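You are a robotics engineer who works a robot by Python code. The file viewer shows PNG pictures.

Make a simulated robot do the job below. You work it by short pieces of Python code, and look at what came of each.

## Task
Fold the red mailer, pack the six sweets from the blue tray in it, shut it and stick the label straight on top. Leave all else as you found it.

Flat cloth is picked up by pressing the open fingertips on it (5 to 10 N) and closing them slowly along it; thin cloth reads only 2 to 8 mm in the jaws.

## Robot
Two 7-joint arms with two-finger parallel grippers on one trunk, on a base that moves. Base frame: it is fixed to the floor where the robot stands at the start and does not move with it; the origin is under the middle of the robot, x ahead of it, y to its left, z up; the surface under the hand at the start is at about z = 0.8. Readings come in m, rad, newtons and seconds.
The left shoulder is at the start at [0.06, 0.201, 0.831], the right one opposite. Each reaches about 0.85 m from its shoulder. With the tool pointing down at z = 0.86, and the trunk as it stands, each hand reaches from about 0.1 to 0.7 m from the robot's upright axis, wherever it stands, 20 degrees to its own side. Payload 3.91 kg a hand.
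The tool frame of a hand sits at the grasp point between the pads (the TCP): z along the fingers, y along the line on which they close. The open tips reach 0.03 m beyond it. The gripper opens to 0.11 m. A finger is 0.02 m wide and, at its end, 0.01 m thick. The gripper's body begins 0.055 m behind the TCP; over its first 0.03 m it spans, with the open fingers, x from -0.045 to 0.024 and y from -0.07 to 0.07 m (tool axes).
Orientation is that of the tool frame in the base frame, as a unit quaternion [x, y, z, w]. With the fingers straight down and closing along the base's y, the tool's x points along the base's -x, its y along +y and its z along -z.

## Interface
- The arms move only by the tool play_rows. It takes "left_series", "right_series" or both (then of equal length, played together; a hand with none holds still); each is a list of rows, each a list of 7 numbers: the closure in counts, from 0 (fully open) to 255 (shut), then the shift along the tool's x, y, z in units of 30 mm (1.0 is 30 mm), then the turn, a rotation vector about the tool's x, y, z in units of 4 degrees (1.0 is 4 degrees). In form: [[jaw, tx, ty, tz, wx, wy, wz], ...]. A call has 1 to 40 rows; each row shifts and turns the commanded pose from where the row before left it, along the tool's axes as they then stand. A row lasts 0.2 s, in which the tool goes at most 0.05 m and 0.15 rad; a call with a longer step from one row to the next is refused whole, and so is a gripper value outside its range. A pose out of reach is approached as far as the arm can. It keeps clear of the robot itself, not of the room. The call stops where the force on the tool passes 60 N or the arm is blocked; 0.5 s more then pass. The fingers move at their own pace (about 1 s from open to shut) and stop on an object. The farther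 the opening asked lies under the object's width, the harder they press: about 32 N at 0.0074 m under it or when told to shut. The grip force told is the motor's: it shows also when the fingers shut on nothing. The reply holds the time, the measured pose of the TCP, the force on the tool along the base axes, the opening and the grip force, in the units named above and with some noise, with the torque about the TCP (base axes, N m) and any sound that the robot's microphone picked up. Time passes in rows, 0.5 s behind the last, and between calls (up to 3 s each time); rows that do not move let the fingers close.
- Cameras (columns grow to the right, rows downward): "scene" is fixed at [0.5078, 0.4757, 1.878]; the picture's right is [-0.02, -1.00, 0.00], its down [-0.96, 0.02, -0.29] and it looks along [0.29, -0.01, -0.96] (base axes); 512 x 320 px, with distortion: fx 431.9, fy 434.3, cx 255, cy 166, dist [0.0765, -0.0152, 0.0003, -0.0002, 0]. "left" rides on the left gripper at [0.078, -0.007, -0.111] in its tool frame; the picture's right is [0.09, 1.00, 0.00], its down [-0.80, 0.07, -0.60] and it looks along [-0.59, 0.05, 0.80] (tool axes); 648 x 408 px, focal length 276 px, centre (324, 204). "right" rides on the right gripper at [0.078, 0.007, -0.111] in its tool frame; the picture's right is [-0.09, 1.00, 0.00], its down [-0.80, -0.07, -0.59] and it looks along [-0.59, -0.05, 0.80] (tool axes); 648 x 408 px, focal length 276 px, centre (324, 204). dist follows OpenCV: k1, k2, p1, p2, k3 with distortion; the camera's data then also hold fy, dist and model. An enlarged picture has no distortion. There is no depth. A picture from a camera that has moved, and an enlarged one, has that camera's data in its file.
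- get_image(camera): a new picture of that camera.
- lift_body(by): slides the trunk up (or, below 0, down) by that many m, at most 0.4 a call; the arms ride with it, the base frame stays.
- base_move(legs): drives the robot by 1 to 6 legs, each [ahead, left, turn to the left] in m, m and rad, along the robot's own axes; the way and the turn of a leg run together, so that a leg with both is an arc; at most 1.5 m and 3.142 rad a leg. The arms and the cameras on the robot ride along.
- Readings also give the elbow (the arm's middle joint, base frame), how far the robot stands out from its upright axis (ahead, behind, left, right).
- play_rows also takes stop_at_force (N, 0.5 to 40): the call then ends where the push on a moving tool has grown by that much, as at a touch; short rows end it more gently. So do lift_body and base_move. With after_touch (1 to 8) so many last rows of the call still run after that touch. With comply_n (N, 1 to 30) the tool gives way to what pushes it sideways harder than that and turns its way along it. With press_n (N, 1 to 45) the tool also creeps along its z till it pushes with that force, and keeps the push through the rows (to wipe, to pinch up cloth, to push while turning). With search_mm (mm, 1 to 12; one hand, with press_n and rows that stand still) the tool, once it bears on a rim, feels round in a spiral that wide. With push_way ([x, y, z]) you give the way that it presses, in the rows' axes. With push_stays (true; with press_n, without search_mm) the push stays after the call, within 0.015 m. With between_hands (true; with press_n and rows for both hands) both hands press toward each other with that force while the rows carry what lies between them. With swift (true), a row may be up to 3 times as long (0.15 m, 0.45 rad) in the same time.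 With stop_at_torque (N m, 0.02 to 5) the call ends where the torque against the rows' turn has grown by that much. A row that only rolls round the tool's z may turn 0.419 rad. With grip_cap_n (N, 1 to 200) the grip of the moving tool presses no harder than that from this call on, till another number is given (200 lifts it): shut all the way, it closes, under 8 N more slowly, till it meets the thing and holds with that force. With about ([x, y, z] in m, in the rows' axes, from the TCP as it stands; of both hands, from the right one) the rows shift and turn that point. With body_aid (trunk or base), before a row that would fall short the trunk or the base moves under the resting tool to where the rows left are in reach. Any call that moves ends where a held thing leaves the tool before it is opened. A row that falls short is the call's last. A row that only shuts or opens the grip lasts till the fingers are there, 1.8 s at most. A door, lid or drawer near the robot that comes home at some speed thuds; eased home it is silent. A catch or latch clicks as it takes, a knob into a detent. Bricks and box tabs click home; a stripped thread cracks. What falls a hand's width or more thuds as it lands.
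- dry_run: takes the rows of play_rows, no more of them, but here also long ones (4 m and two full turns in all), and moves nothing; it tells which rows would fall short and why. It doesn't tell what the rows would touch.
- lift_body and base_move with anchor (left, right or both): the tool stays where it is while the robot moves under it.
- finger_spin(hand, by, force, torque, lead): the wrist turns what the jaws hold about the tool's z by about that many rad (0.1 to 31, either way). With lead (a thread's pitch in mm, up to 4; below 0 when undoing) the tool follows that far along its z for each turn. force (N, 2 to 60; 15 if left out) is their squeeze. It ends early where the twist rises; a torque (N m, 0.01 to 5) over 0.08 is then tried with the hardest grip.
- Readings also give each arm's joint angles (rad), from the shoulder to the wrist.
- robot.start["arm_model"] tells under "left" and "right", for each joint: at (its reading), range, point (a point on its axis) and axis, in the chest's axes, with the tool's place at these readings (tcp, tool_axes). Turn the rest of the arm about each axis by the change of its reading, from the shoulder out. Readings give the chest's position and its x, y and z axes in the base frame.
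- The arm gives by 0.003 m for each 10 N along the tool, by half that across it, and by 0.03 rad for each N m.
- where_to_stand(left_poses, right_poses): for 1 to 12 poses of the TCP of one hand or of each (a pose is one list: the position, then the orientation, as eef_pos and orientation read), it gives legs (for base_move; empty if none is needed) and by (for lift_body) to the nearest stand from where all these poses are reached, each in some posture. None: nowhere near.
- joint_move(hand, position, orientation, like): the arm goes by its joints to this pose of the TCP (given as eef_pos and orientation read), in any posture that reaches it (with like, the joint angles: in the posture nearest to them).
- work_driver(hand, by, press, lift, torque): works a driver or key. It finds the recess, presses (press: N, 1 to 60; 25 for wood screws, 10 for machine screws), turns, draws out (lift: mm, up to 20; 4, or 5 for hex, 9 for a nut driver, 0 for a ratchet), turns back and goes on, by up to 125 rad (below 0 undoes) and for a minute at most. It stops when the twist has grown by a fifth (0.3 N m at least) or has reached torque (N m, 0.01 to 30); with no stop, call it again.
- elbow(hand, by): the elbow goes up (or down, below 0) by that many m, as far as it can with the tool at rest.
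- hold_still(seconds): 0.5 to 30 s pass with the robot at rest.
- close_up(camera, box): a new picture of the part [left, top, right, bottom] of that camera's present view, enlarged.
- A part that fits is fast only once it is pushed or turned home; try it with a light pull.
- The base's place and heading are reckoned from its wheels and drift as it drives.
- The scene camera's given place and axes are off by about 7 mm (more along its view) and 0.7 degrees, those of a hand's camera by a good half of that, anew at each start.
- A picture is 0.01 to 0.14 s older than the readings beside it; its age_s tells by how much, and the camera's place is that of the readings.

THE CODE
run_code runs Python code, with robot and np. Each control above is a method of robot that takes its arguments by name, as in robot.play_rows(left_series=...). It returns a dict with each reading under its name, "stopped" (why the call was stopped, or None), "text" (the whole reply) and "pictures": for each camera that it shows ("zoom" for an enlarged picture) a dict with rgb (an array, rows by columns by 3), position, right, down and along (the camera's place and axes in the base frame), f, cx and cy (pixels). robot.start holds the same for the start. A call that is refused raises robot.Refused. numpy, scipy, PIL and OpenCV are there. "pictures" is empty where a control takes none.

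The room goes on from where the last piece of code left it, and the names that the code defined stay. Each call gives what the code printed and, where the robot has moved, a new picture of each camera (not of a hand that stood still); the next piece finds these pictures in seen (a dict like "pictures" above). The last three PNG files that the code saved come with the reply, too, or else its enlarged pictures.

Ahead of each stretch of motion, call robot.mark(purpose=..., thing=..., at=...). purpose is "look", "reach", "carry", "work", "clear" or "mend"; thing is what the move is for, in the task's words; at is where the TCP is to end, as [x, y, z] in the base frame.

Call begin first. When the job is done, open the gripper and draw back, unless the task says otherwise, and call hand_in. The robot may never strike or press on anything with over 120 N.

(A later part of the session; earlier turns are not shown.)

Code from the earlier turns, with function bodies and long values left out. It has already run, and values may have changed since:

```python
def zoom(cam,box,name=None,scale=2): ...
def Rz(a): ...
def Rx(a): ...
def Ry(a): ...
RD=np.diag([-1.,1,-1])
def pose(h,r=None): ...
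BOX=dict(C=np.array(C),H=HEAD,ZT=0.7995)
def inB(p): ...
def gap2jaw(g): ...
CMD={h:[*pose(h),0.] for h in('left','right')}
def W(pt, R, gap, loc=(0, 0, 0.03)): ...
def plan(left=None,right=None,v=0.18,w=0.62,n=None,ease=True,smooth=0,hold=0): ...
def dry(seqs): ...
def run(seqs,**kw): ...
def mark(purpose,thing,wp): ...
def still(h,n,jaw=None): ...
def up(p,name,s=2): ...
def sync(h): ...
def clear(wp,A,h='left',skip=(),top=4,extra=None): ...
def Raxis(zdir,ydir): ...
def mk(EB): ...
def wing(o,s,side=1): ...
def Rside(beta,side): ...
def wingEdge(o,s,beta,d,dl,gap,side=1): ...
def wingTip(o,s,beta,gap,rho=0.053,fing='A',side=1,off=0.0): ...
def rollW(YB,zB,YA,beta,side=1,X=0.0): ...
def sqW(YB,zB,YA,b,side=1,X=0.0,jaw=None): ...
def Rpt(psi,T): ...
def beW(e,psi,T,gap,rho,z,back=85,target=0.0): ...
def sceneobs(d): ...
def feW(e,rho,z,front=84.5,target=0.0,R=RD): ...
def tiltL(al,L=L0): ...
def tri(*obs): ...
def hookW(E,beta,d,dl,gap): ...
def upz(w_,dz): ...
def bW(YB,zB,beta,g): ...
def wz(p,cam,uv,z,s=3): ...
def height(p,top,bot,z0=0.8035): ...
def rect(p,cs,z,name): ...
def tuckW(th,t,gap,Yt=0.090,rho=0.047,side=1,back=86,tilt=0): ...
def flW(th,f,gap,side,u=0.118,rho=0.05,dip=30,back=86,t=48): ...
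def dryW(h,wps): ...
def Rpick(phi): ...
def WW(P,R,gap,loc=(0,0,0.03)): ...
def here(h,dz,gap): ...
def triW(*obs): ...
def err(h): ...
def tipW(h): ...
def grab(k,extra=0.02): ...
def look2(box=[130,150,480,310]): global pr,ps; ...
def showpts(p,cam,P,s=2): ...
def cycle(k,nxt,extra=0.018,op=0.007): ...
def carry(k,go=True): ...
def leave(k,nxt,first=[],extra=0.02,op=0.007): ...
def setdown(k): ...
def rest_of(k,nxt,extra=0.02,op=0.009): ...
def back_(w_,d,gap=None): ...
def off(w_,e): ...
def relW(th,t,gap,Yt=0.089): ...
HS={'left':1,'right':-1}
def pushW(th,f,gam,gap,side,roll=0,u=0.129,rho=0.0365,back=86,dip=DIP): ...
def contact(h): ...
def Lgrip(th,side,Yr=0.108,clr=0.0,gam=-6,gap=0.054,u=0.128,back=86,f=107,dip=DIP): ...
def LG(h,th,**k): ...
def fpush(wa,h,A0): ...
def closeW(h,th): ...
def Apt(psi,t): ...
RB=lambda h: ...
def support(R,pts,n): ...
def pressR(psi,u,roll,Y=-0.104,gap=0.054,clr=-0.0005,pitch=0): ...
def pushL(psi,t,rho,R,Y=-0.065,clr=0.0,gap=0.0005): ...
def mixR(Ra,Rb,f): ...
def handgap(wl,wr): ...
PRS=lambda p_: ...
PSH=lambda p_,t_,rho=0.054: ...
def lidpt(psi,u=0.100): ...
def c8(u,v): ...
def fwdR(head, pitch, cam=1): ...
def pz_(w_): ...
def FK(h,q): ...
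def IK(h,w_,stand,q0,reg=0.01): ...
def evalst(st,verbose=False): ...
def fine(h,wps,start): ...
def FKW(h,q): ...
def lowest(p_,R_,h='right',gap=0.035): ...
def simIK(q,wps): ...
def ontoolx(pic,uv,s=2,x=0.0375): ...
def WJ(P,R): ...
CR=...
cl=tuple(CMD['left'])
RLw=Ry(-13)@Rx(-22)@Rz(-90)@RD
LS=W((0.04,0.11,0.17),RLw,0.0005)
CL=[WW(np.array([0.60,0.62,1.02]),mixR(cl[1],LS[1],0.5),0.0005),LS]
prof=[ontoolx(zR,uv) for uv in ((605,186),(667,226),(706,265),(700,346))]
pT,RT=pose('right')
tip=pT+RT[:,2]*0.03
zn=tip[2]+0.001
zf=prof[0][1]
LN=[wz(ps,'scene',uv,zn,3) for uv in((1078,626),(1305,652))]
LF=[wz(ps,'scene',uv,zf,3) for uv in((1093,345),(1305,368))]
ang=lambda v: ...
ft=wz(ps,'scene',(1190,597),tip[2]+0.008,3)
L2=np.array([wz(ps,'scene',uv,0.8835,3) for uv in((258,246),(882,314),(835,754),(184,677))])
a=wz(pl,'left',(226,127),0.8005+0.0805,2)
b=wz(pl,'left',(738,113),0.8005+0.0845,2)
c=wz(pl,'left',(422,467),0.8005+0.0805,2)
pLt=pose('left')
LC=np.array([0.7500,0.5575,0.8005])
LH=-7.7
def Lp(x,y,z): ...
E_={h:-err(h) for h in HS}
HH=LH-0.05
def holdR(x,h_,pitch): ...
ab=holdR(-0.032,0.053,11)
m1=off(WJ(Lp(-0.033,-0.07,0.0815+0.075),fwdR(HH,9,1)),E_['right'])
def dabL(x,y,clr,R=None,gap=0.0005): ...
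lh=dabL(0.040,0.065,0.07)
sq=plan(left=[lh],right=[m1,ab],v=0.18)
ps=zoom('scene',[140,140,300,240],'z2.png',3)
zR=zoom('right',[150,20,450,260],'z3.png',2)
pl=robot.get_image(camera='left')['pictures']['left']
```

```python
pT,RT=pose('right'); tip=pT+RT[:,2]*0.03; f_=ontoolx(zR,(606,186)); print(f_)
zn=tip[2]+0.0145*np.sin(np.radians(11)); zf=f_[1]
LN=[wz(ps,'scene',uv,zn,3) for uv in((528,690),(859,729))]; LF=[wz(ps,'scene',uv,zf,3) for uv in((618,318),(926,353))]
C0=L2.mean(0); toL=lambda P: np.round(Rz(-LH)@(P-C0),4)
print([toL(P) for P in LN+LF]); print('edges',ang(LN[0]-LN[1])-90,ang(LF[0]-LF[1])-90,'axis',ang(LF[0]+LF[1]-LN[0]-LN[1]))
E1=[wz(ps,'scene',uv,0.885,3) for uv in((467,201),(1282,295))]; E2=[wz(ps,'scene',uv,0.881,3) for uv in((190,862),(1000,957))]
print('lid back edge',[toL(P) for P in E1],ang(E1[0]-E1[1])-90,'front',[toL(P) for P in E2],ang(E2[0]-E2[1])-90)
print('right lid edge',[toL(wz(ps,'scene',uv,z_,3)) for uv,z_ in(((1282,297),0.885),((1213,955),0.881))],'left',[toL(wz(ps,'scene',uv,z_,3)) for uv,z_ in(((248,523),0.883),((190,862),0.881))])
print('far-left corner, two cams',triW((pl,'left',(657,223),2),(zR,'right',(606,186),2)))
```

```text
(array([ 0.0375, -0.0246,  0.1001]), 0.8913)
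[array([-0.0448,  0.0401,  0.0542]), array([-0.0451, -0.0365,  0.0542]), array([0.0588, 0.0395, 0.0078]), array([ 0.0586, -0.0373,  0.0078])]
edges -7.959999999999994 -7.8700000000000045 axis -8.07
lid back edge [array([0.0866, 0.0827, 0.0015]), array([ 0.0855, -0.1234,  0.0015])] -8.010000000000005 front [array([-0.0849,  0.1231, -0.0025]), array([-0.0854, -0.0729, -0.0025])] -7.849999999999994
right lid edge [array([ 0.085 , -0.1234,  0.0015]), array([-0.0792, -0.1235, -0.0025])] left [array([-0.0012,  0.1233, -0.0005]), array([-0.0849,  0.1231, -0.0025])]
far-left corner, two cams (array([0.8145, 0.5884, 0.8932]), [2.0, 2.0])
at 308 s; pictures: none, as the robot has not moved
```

```python
E_={h:-err(h) for h in HS}
def holdR(x,h_,pitch): return off(WJ(Lp(x,0.0016,0.0815+h_),fwdR(HH+0.05,pitch,1)),E_['right'])
WRl=[holdR(-0.0333,0.044,11),holdR(-0.0368,0.035,11),holdR(-0.0393,0.026,11),holdR(-0.0412,0.016,11)]
WLl=[dabL(0.040,0.03,0.05),dabL(0.039,0.006,0.028),dabL(0.038,0,0.005)]
sq=plan(left=WLl,right=WRl,n=7)
print([round(handgap(a,b),3) for a,b in zip(sq['left'],sq['right'])])
mark('carry','label',WRl[-1])
r=run(sq)
ps=zoom('scene',[140,140,300,240],'z2.png',3); zR=zoom('right',[150,20,450,260],'z3.png',2); pl=robot.get_image(camera='left')['pictures']['left']; up(pl,'z1.png',2)
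```

```text
[np.float64(0.07), np.float64(0.066), np.float64(0.063), np.float64(0.061), np.float64(0.06), np.float64(0.051), np.float64(0.047)]
t 309.9 stopped: None
  left eef_pos=[0.7824, 0.5543, 0.9196] orientation=[0.748, 0.626, -0.069, 0.21] contact_force=[0.1, -0.2, 0.1] wrist_torque=[0.0, -0.01, -0.01] finger_gap=0.0 grip_force=25.3
  right eef_pos=[0.6799, 0.567, 0.9051] orientation=[0.581, 0.509, 0.418, 0.478] contact_force=[1.1, 0.4, -0.3] wrist_torque=[-0.01, -0.03, 0.0] finger_gap=0.0001 grip_force=30.0
  | left joints allow a turn about the tool's z of: [1.222, -5.061]
  | right joints allow a turn about the tool's z of: [2.443, -3.665]
   left tipB [ 0.0419 -0.0101  0.092 ] meas-cmd mm [-1.2 -0.3 -3.4] deg [-0.1 -0.2  0.1] F_B [ 0.1 -0.2  0.1] q [0.042, 0.888, -0.147, 0.866, 0.204, 1.223, -1.908]
   right tipB [-0.0383  0.0001  0.0988] meas-cmd mm [-1.   0.2  1.1] deg [-0.   0.2  0.1] F_B [ 1.   0.5 -0.3] q [-0.942, 1.377, 0.007, 1.14, 1.253, -1.173, 0.62]
at 310 s; pictures: scene, right, left, z2.png, z3.png, z1.png
```

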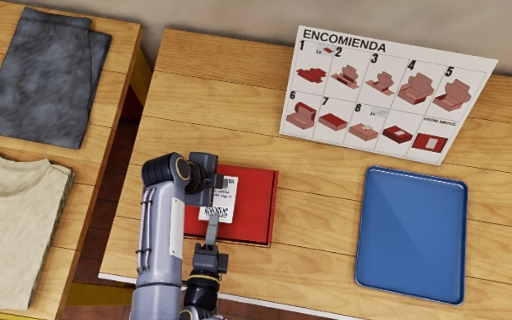

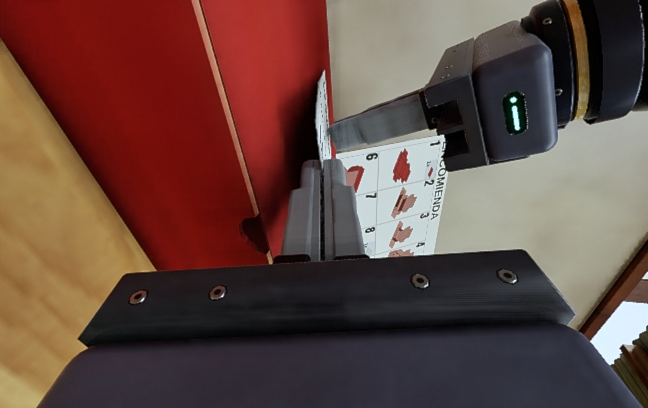

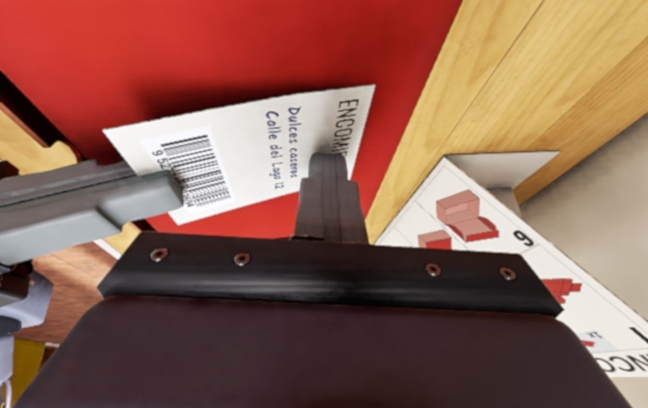

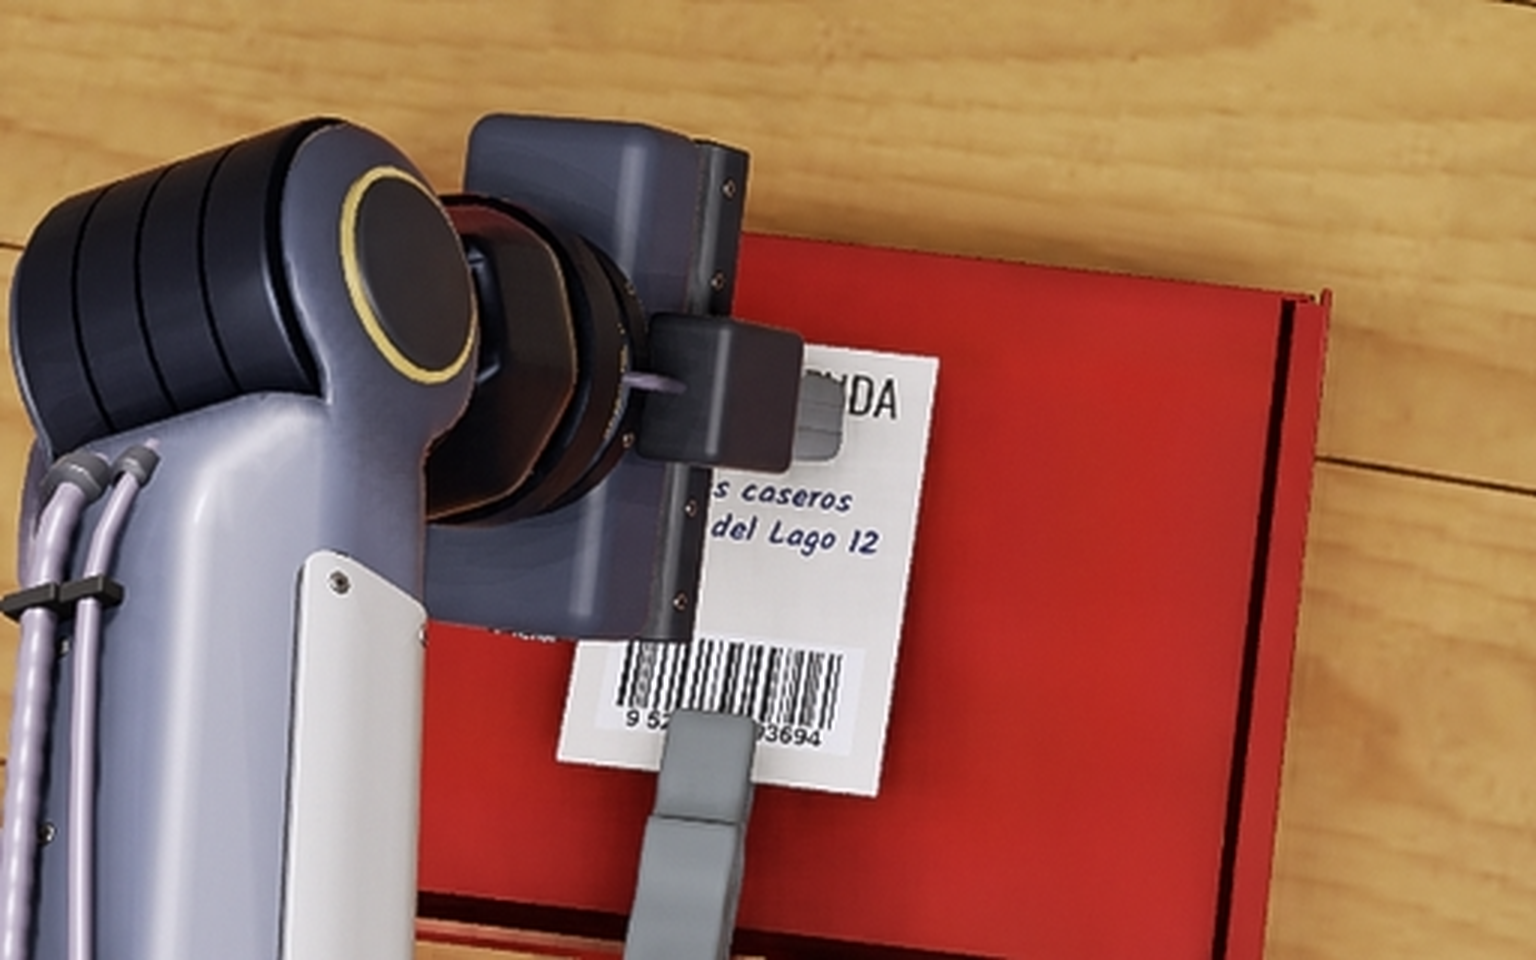

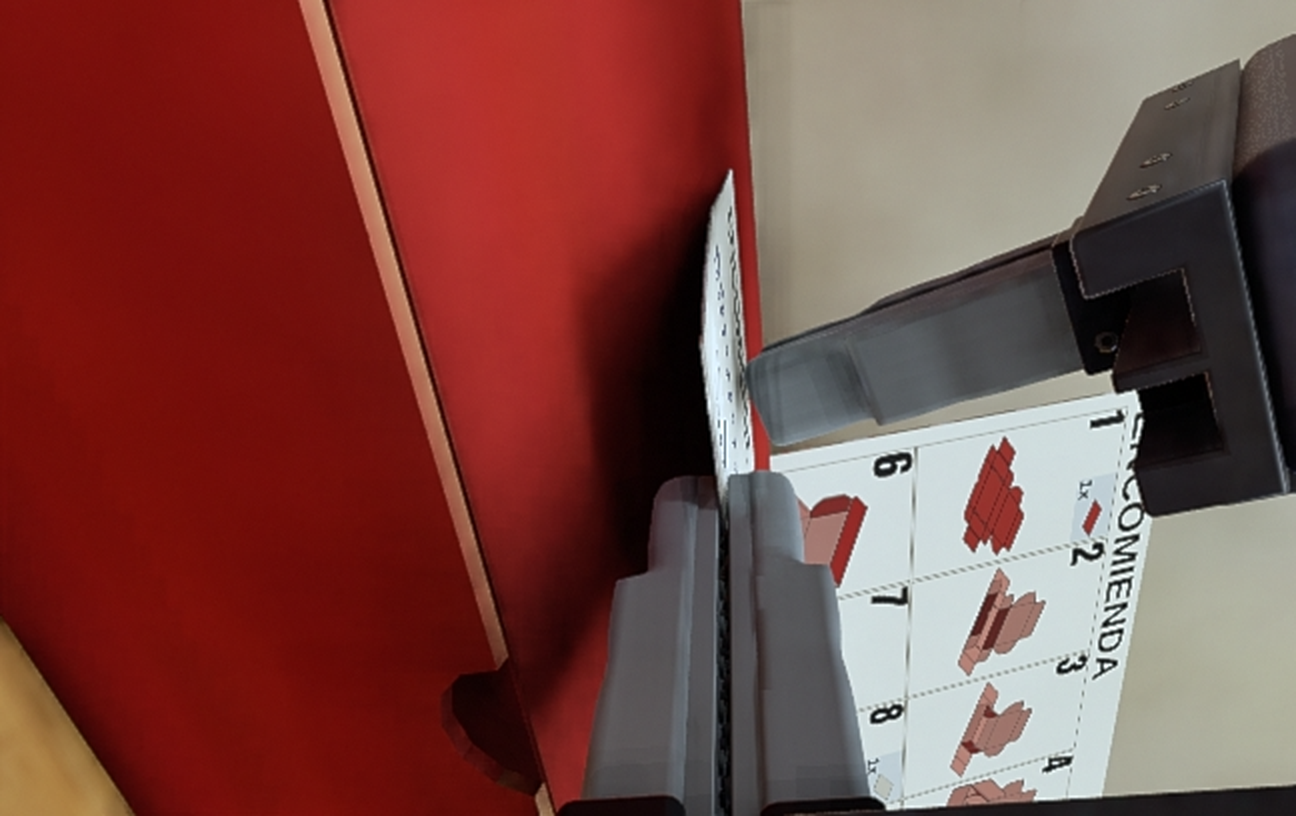

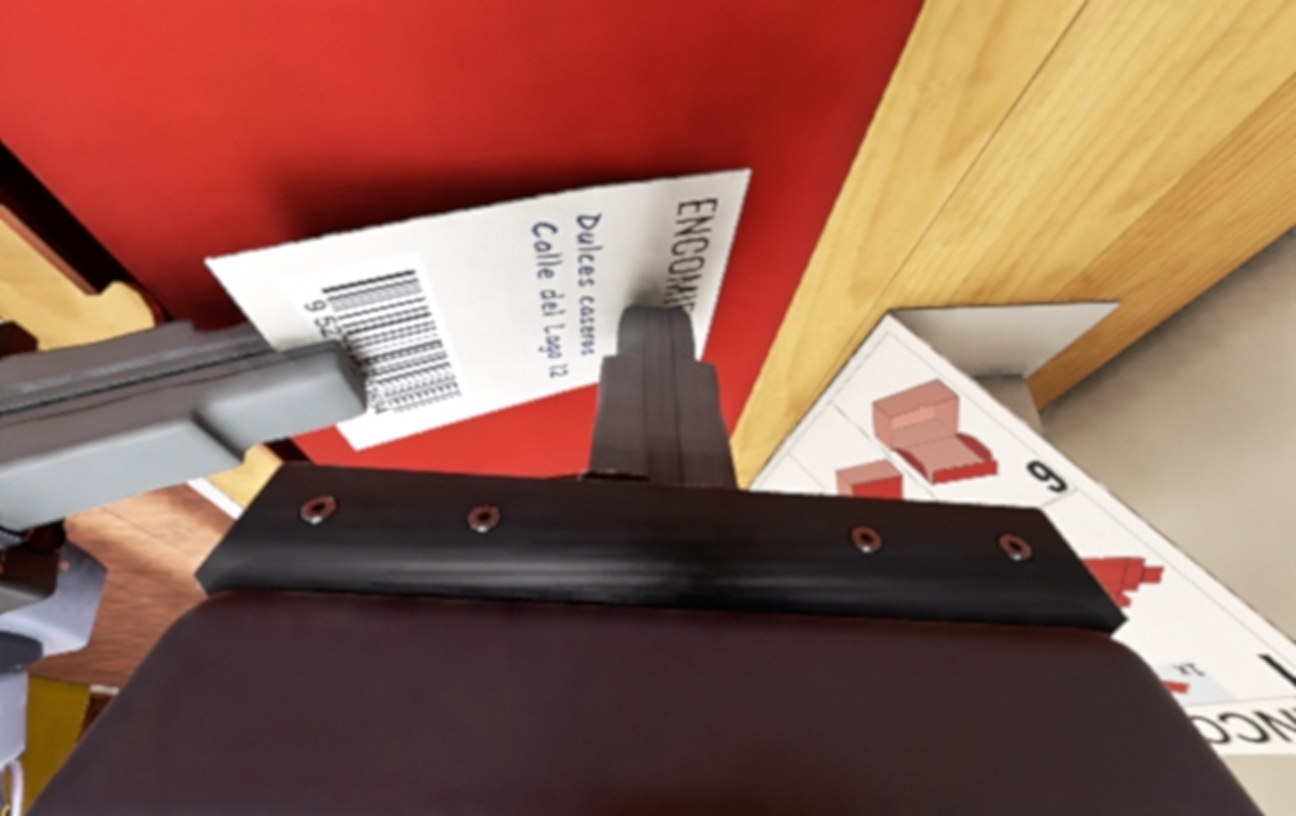

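```python
LNs=[wz(ps,'scene',uv,0.8005+0.101,3) for uv in((556,759),(877,796))]; LFr=wz(ps,'scene',(940,357),0.8845,3); print([toL(P) for P in LNs+[LFr]],ang(LNs[0]-LNs[1])-90,ang(LFr-LNs[1]))
pw=[float(x) for x in CMD['left'][1].T@np.array([0,0,-1.])]
mark('work','label',dabL(0.038,0,0))
r=run(still('left',3),press_n=8,push_way=pw,push_stays=True)
print(r['text'][-700:]); print(r.get('left_mean force'),r.get('right_mean force'))
zR=zoom('right',[150,20,450,260],'z3.png',2); pl=robot.get_image(camera='left')['pictures']['left']; up(pl,'z1.png',2)
```

```text
[array([-0.0537,  0.0366,  0.018 ]), array([-0.0538, -0.0402,  0.018 ]), array([ 0.0599, -0.0404,  0.001 ])] -7.790000000000006 -7.84
t 310.8 stopped: None
  left eef_pos=[0.7828, 0.5545, 0.9142] orientation=[0.748, 0.625, -0.068, 0.21] contact_force=[-1.1, 0.3, 6.4] wrist_torque=[0.0, 0.05, 0.02] finger_gap=0.0 grip_force=24.8
  right eef_pos=[0.68, 0.567, 0.9051] orientation=[0.581, 0.509, 0.418, 0.478] contact_force=[0.7, -0.2, -0.5] wrist_torque=[0.01, 0.02, 0.02] finger_gap=0.0001 grip_force=30.2
  | left_mean force: [0.07, 0.4, 2.24]
  | right_mean force: [0.3, -0.09, 0.16]
  | left joints allow a turn about the tool's z of: [1.222, -5.061]
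   left tipB [ 0.0423 -0.0098  0.0866] meas-cmd mm [-0.3  0.4  1.8] deg [0. 0. 0.] F_B [-1.1  0.1  6.4] q [0.047, 0.894, -0.145, 0.874, 0.206, 1.208, -1.915]
0.6274, 1.1726]
right_eef_pos: [0.68, 0.567, 0.9051]
right_orientation: [0.581, 0.509, 0.418, 0.478]
right_contact_force: [0.7, -0.2, -0.5]
right_mean force: [0.3, -0.09, 0.16]
right_wrist_torque: [0.01, 0.02, 0.02]
right_finger_gap: 0.0001
right_grip_force: 30.2
right_joint angles: [-0.942, 1.377, 0.007, 1.138, 1.253, -1.173, 0.618]
right_elbow: [0.3606, 0.3725, 1.1317]
left joints allow a turn about the tool's z of: [1.222, -5.061]
trunk travel left (down, up): [-0.424, 0.166]
robot x, y, heading: [0.1074, 0.3563, -0.045]
stands out: [0.713, 0.287, 0.376, 0.297]
chest position: [0.108, 0.3572, 0.9783]
chest axes: [[0.9987, -0.0509, -0.002], [0.0509, 0.9987, -0.0014], [0.0021, 0.0013, 1.0]]
[0.07, 0.4, 2.24] [0.3, -0.09, 0.16]
at 311 s; pictures: scene, left, z3.png, z1.png
```

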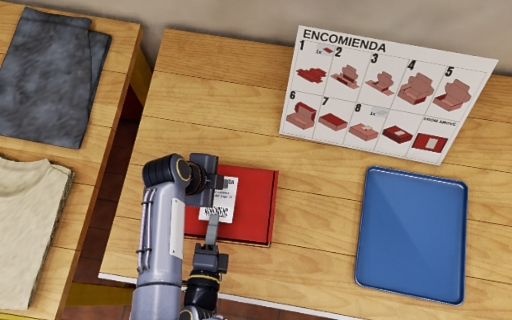

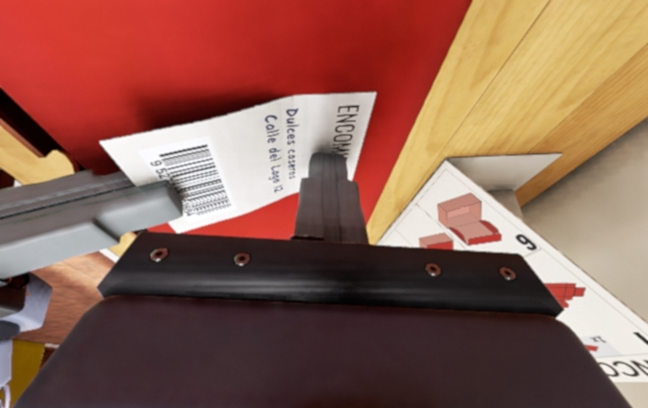

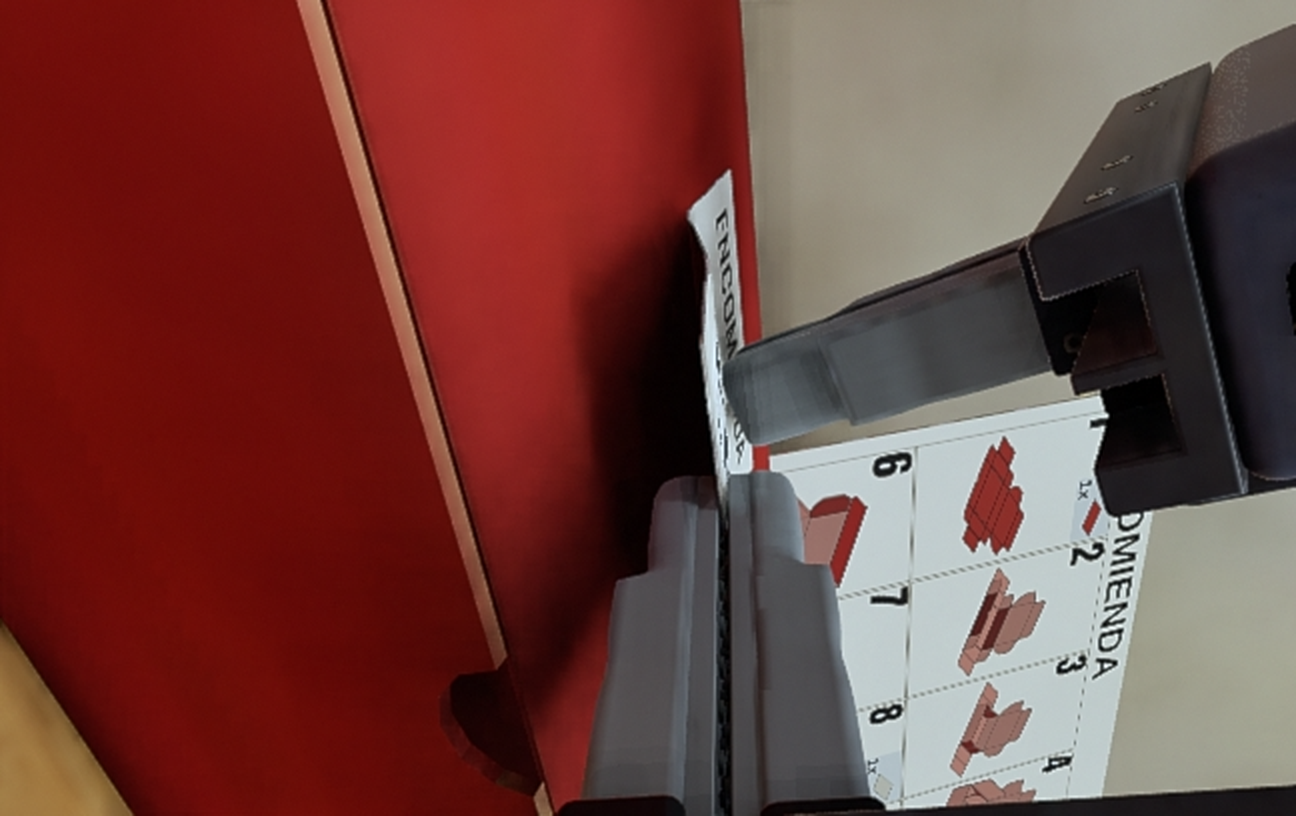

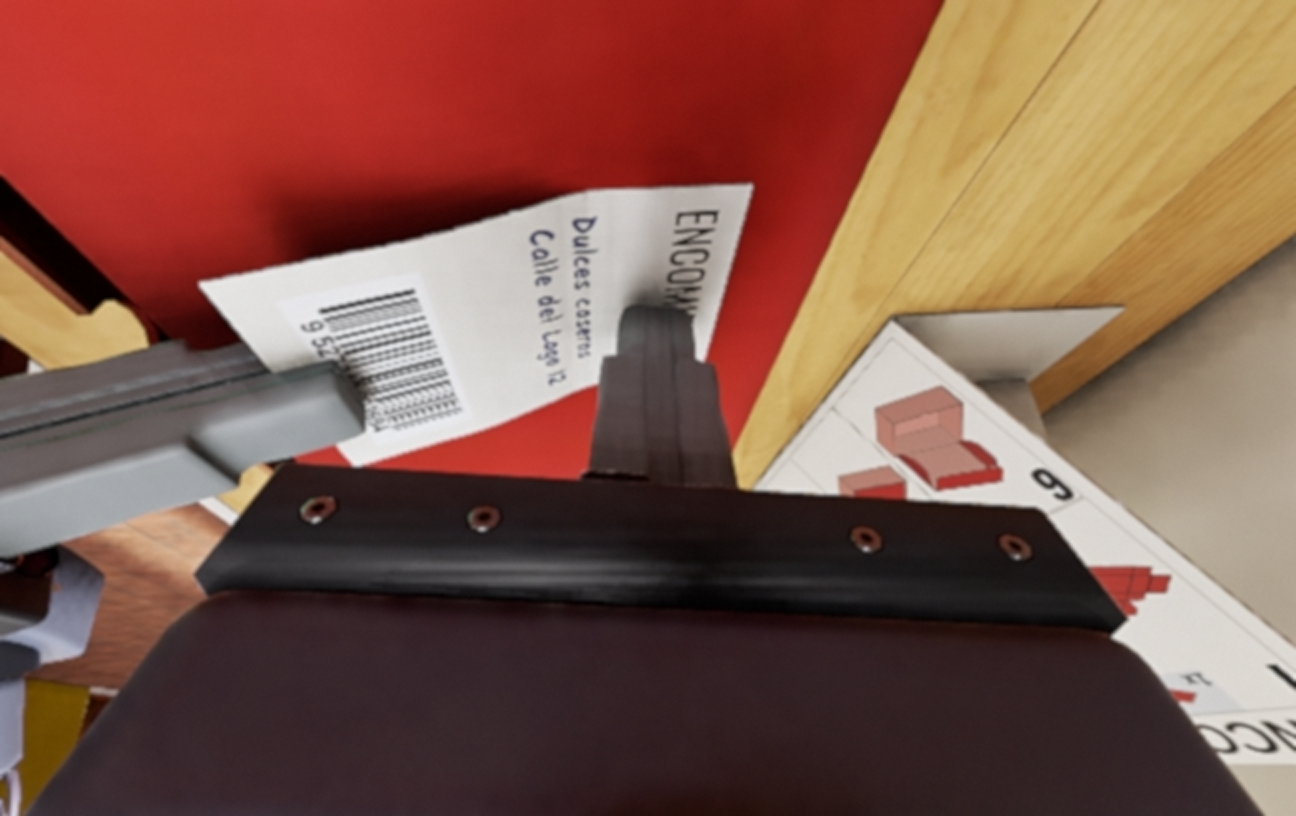

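```python
E_['right']=-err('right'); c0=tuple(CMD['right']); g7=gap2jaw(0.007)
def RW(x,z,pitch=11,y=0.0016): return off(WW(Lp(x,y,z),fwdR(HH+0.05,pitch,1),0.007),E_['right'])
o1=back_(c0,0.028,0.007); o2=RW(-0.102,0.105); o3=RW(-0.104,0.085); o4=RW(-0.0985,0.066)
seq=plan(right=[o1,o2,o3,o4],n=8)['right']; seq=[(c0[0],c0[1],g7)]+[(a,b,g7) for a,b,_ in seq]
for w_ in seq: print(np.round(inB(w_[0]+w_[1][:,2]*0.03),3),clear(off(w_,-E_['right']),Apt(-1.3,86),'right',top=2))
dry({'right':seq})
```

```text
[-0.037 -0.     0.098] [(2.9, 'finm', 'lid'), (4.2, 'tipm', 'lid')]
[-0.044 -0.     0.099] [(4.5, 'finm', 'lid'), (5.6, 'tipm', 'lid')]
[-0.059 -0.     0.102] [(6.3, 'finm', 'front'), (8.2, 'finm', 'lid')]
[-0.073  0.     0.103] [(8.9, 'finm', 'front'), (10.4, 'tipm', 'lid')]
[-0.087  0.001  0.104] [(8.5, 'tipm', 'front'), (14.3, 'tipm', 'lid')]
[-0.098  0.002  0.1  ] [(10.1, 'tipm', 'front'), (21.4, 'tipm', 'lid')]
[-0.1    0.002  0.086] [(7.9, 'tipm', 'front'), (10.2, 'tipp', 'front')]
[-0.097  0.002  0.072] [(2.0, 'tipp', 'front'), (5.2, 'tipm', 'front')]
[-0.095  0.002  0.065] [(-0.4, 'tipp', 'front'), (3.7, 'tipm', 'front')]
dry(9 rows): every row is in reach
at 311 s; pictures: scene
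```

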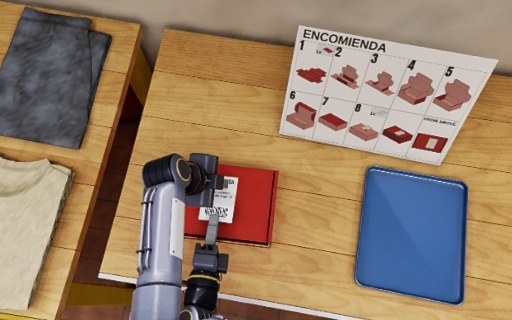

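```python
o3=RW(-0.105,0.085); o4=RW(-0.1005,0.064)
seq=plan(right=[o1,o2,o3,o4],n=8)['right']; seq=[(c0[0],c0[1],g7)]+[(a,b,g7) for a,b,_ in seq]
mark('clear','label',o4)
r=run({'right':seq})
ps=zoom('scene',[140,145,300,245],'z2.png',3); zR=zoom('right',[150,20,450,260],'z3.png',2); pl=robot.get_image(camera='left')['pictures']['left']; up(pl,'z1.png',2)
```

```text
t 313.4 stopped: None
  left eef_pos=[0.7828, 0.5545, 0.9142] orientation=[0.748, 0.625, -0.069, 0.211] contact_force=[-0.5, -0.3, 7.8] wrist_torque=[-0.05, 0.05, -0.04] finger_gap=0.0 grip_force=24.9
  right eef_pos=[0.622, 0.5759, 0.87] orientation=[0.581, 0.509, 0.417, 0.479] contact_force=[-0.9, 0.0, -0.7] wrist_torque=[0.01, -0.02, -0.01] finger_gap=0.0059 grip_force=0.0
  | right joints allow a turn about the tool's z of: [2.967, -3.665]
   right tipB [-0.0969  0.0011  0.0637] meas-cmd mm [-0.3 -0.4  0.8] deg [-0.2  0.2 -0. ] F_B [-0.9 -0.1 -0.7] q [-1.03, 1.412, 0.014, 1.255, 1.279, -1.269, 0.754]
at 313 s; pictures: scene, right, z2.png, z3.png, z1.png
```

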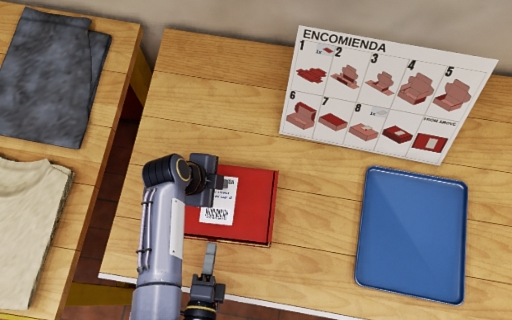

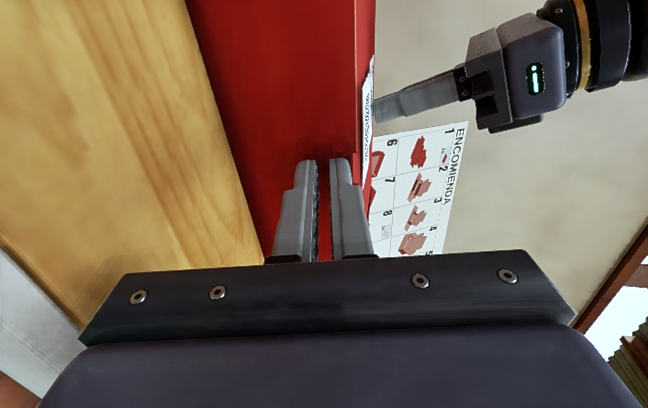

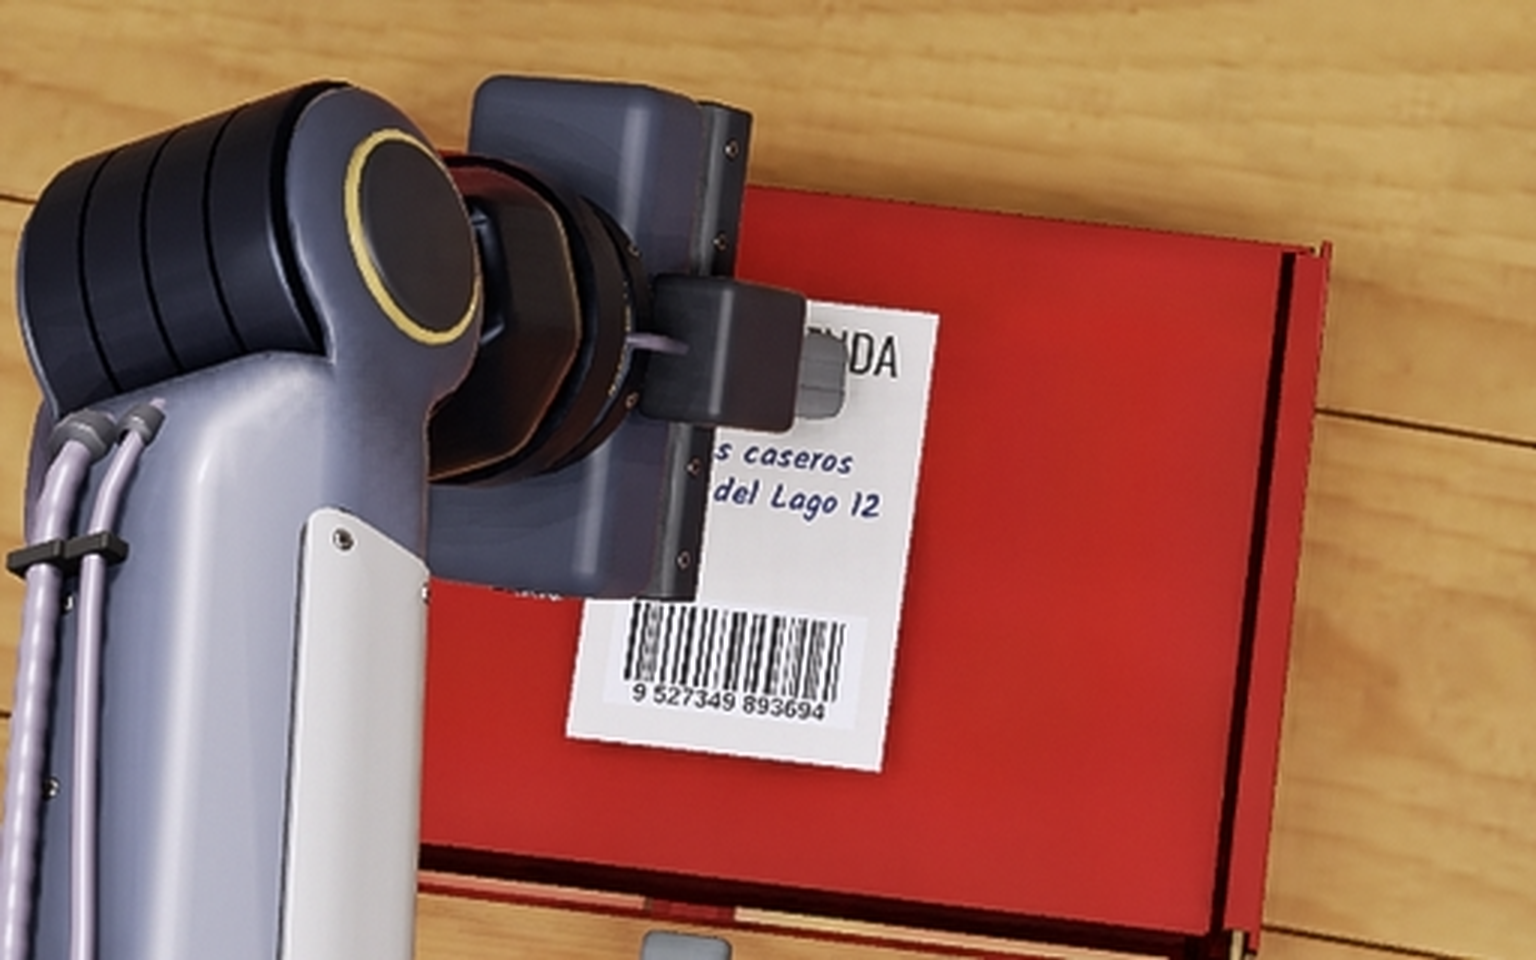

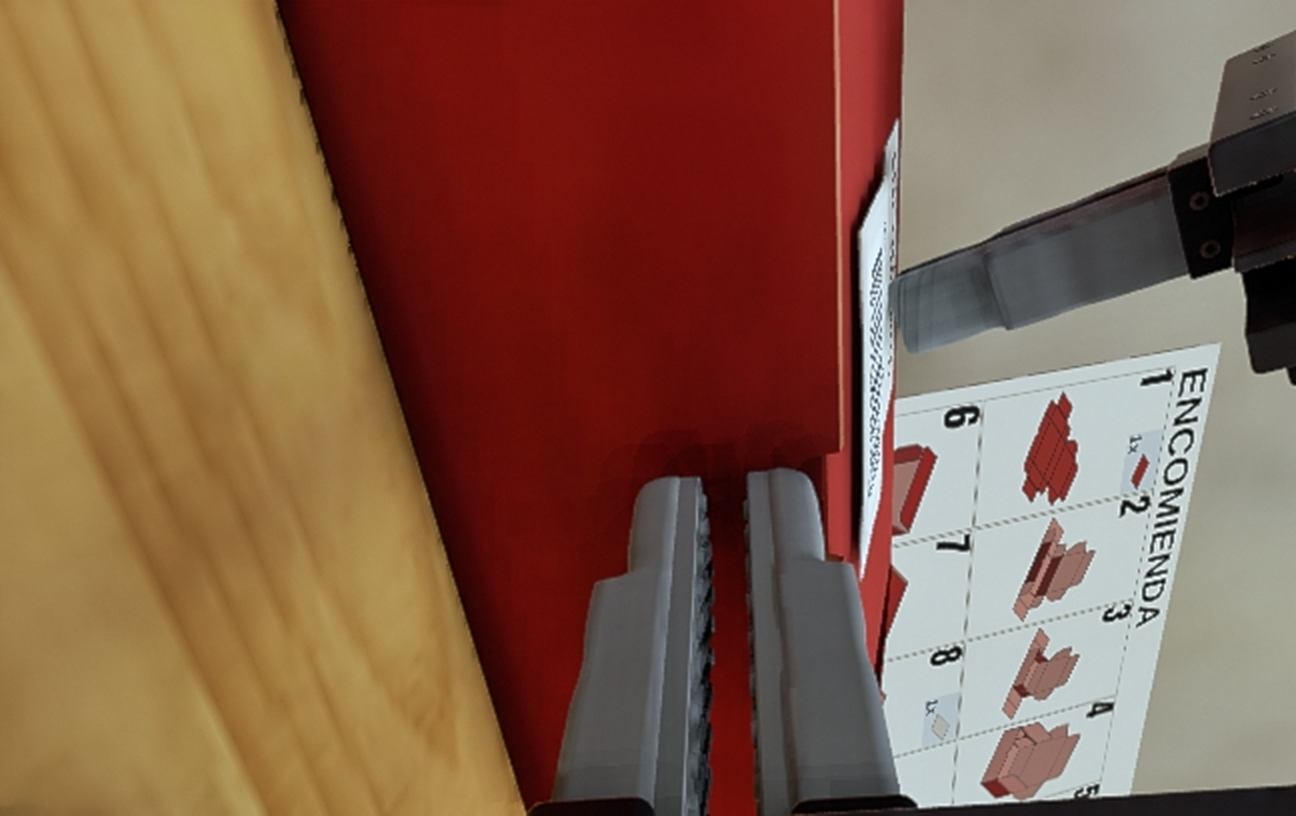

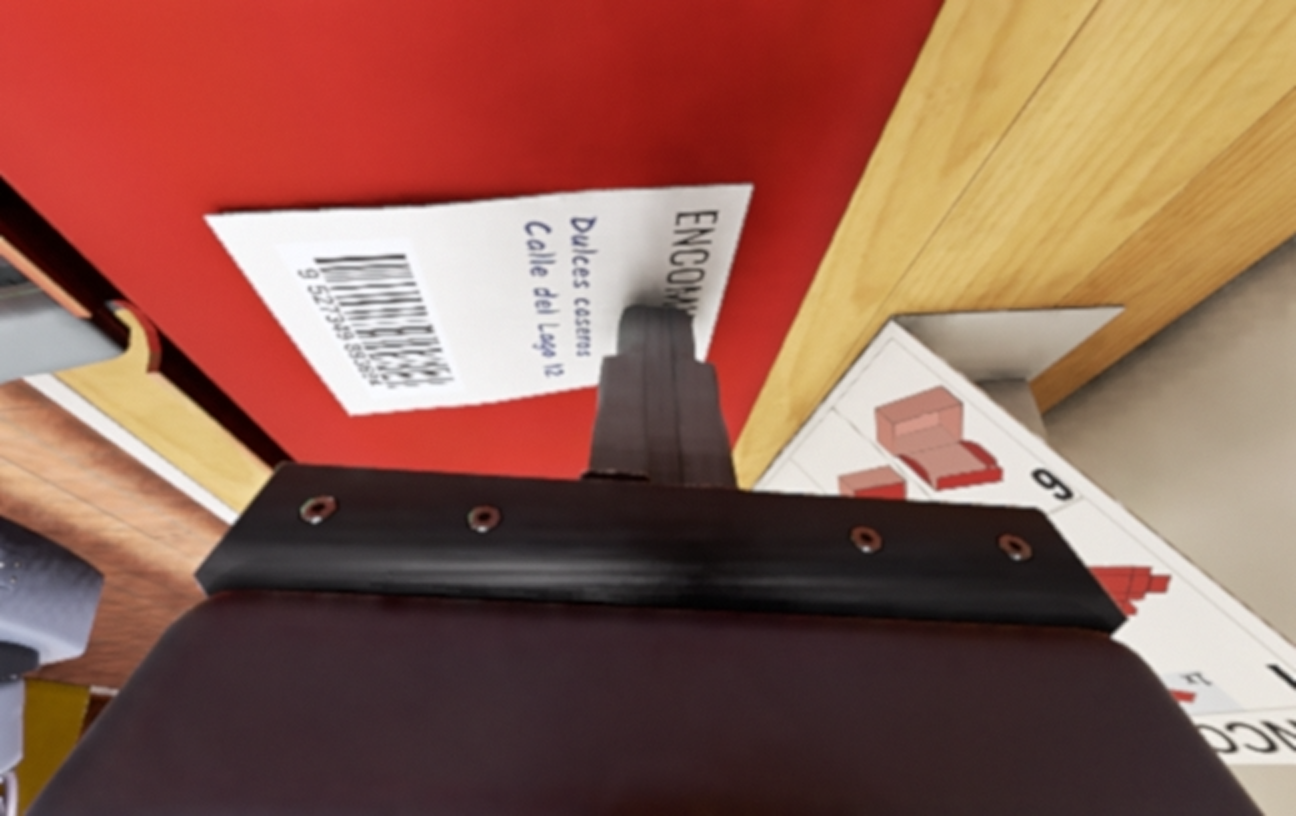

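```python
sync('left'); c0=tuple(CMD['left']); wl=off(c0,Rz(LH)@np.array([-0.083,0,-0.0016]))
sq=plan(left=[wl],n=9); print(handgap(wl,tuple(CMD['right']))); dry(sq)
pw=[float(x) for x in CMD['left'][1].T@np.array([0,0,-1.])]
mark('work','label',wl)
r=run(sq,press_n=8,push_way=pw)
print(r['text'][-300:])
ps=zoom('scene',[140,145,300,245],'z2.png',3); zR=zoom('right',[250,20,450,220],'z3.png',2); pl=robot.get_image(camera='left')['pictures']['left']; up(pl,'z1.png',2)
```

```text
0.038887202367388504
dry(9 rows): every row is in reach
t 315.8 stopped: None
  left eef_pos=[0.7023, 0.564, 0.9123] orientation=[0.748, 0.625, -0.063, 0.215] contact_force=[6.2, -1.5, 6.9] wrist_torque=[-0.09, -0.18, 0.0] finger_gap=0.0 grip_force=25.1
  right eef_pos=[0.6195, 0.5757, 0.8697] orientation=[0.581, 0.509, 0.418, 0.478] contact_force=[-3.4, 1.1, 0.7] wrist_torque=[0.0, -0.04, 0.03] finger_gap=0.0059 grip_force=0.0
  | left joints allow a turn about the tool's z of: [1.745, -5.411]
   left tipB [-0.0383 -0.0111  0.0848] meas-cmd mm [0.8 0.  1.6] deg [0. 0. 0.] F_B [ 6.3 -0.7  6.9] q [0.059, 0.639, -0.129, 1.33, 0.197, 1.0, -1.983]
about the tool's z of: [1.745, -5.411]
trunk travel left (down, up): [-0.424, 0.166]
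robot x, y, heading: [0.1073, 0.3563, -0.045]
stands out: [0.633, 0.287, 0.383, 0.295]
chest position: [0.108, 0.3576, 0.979]
chest axes: [[0.9987, -0.0509, -0.0019], [0.0509, 0.9987, -0.0013], [0.002, 0.0012, 1.0]]
at 316 s; pictures: scene, left, z2.png, z3.png, z1.png
```

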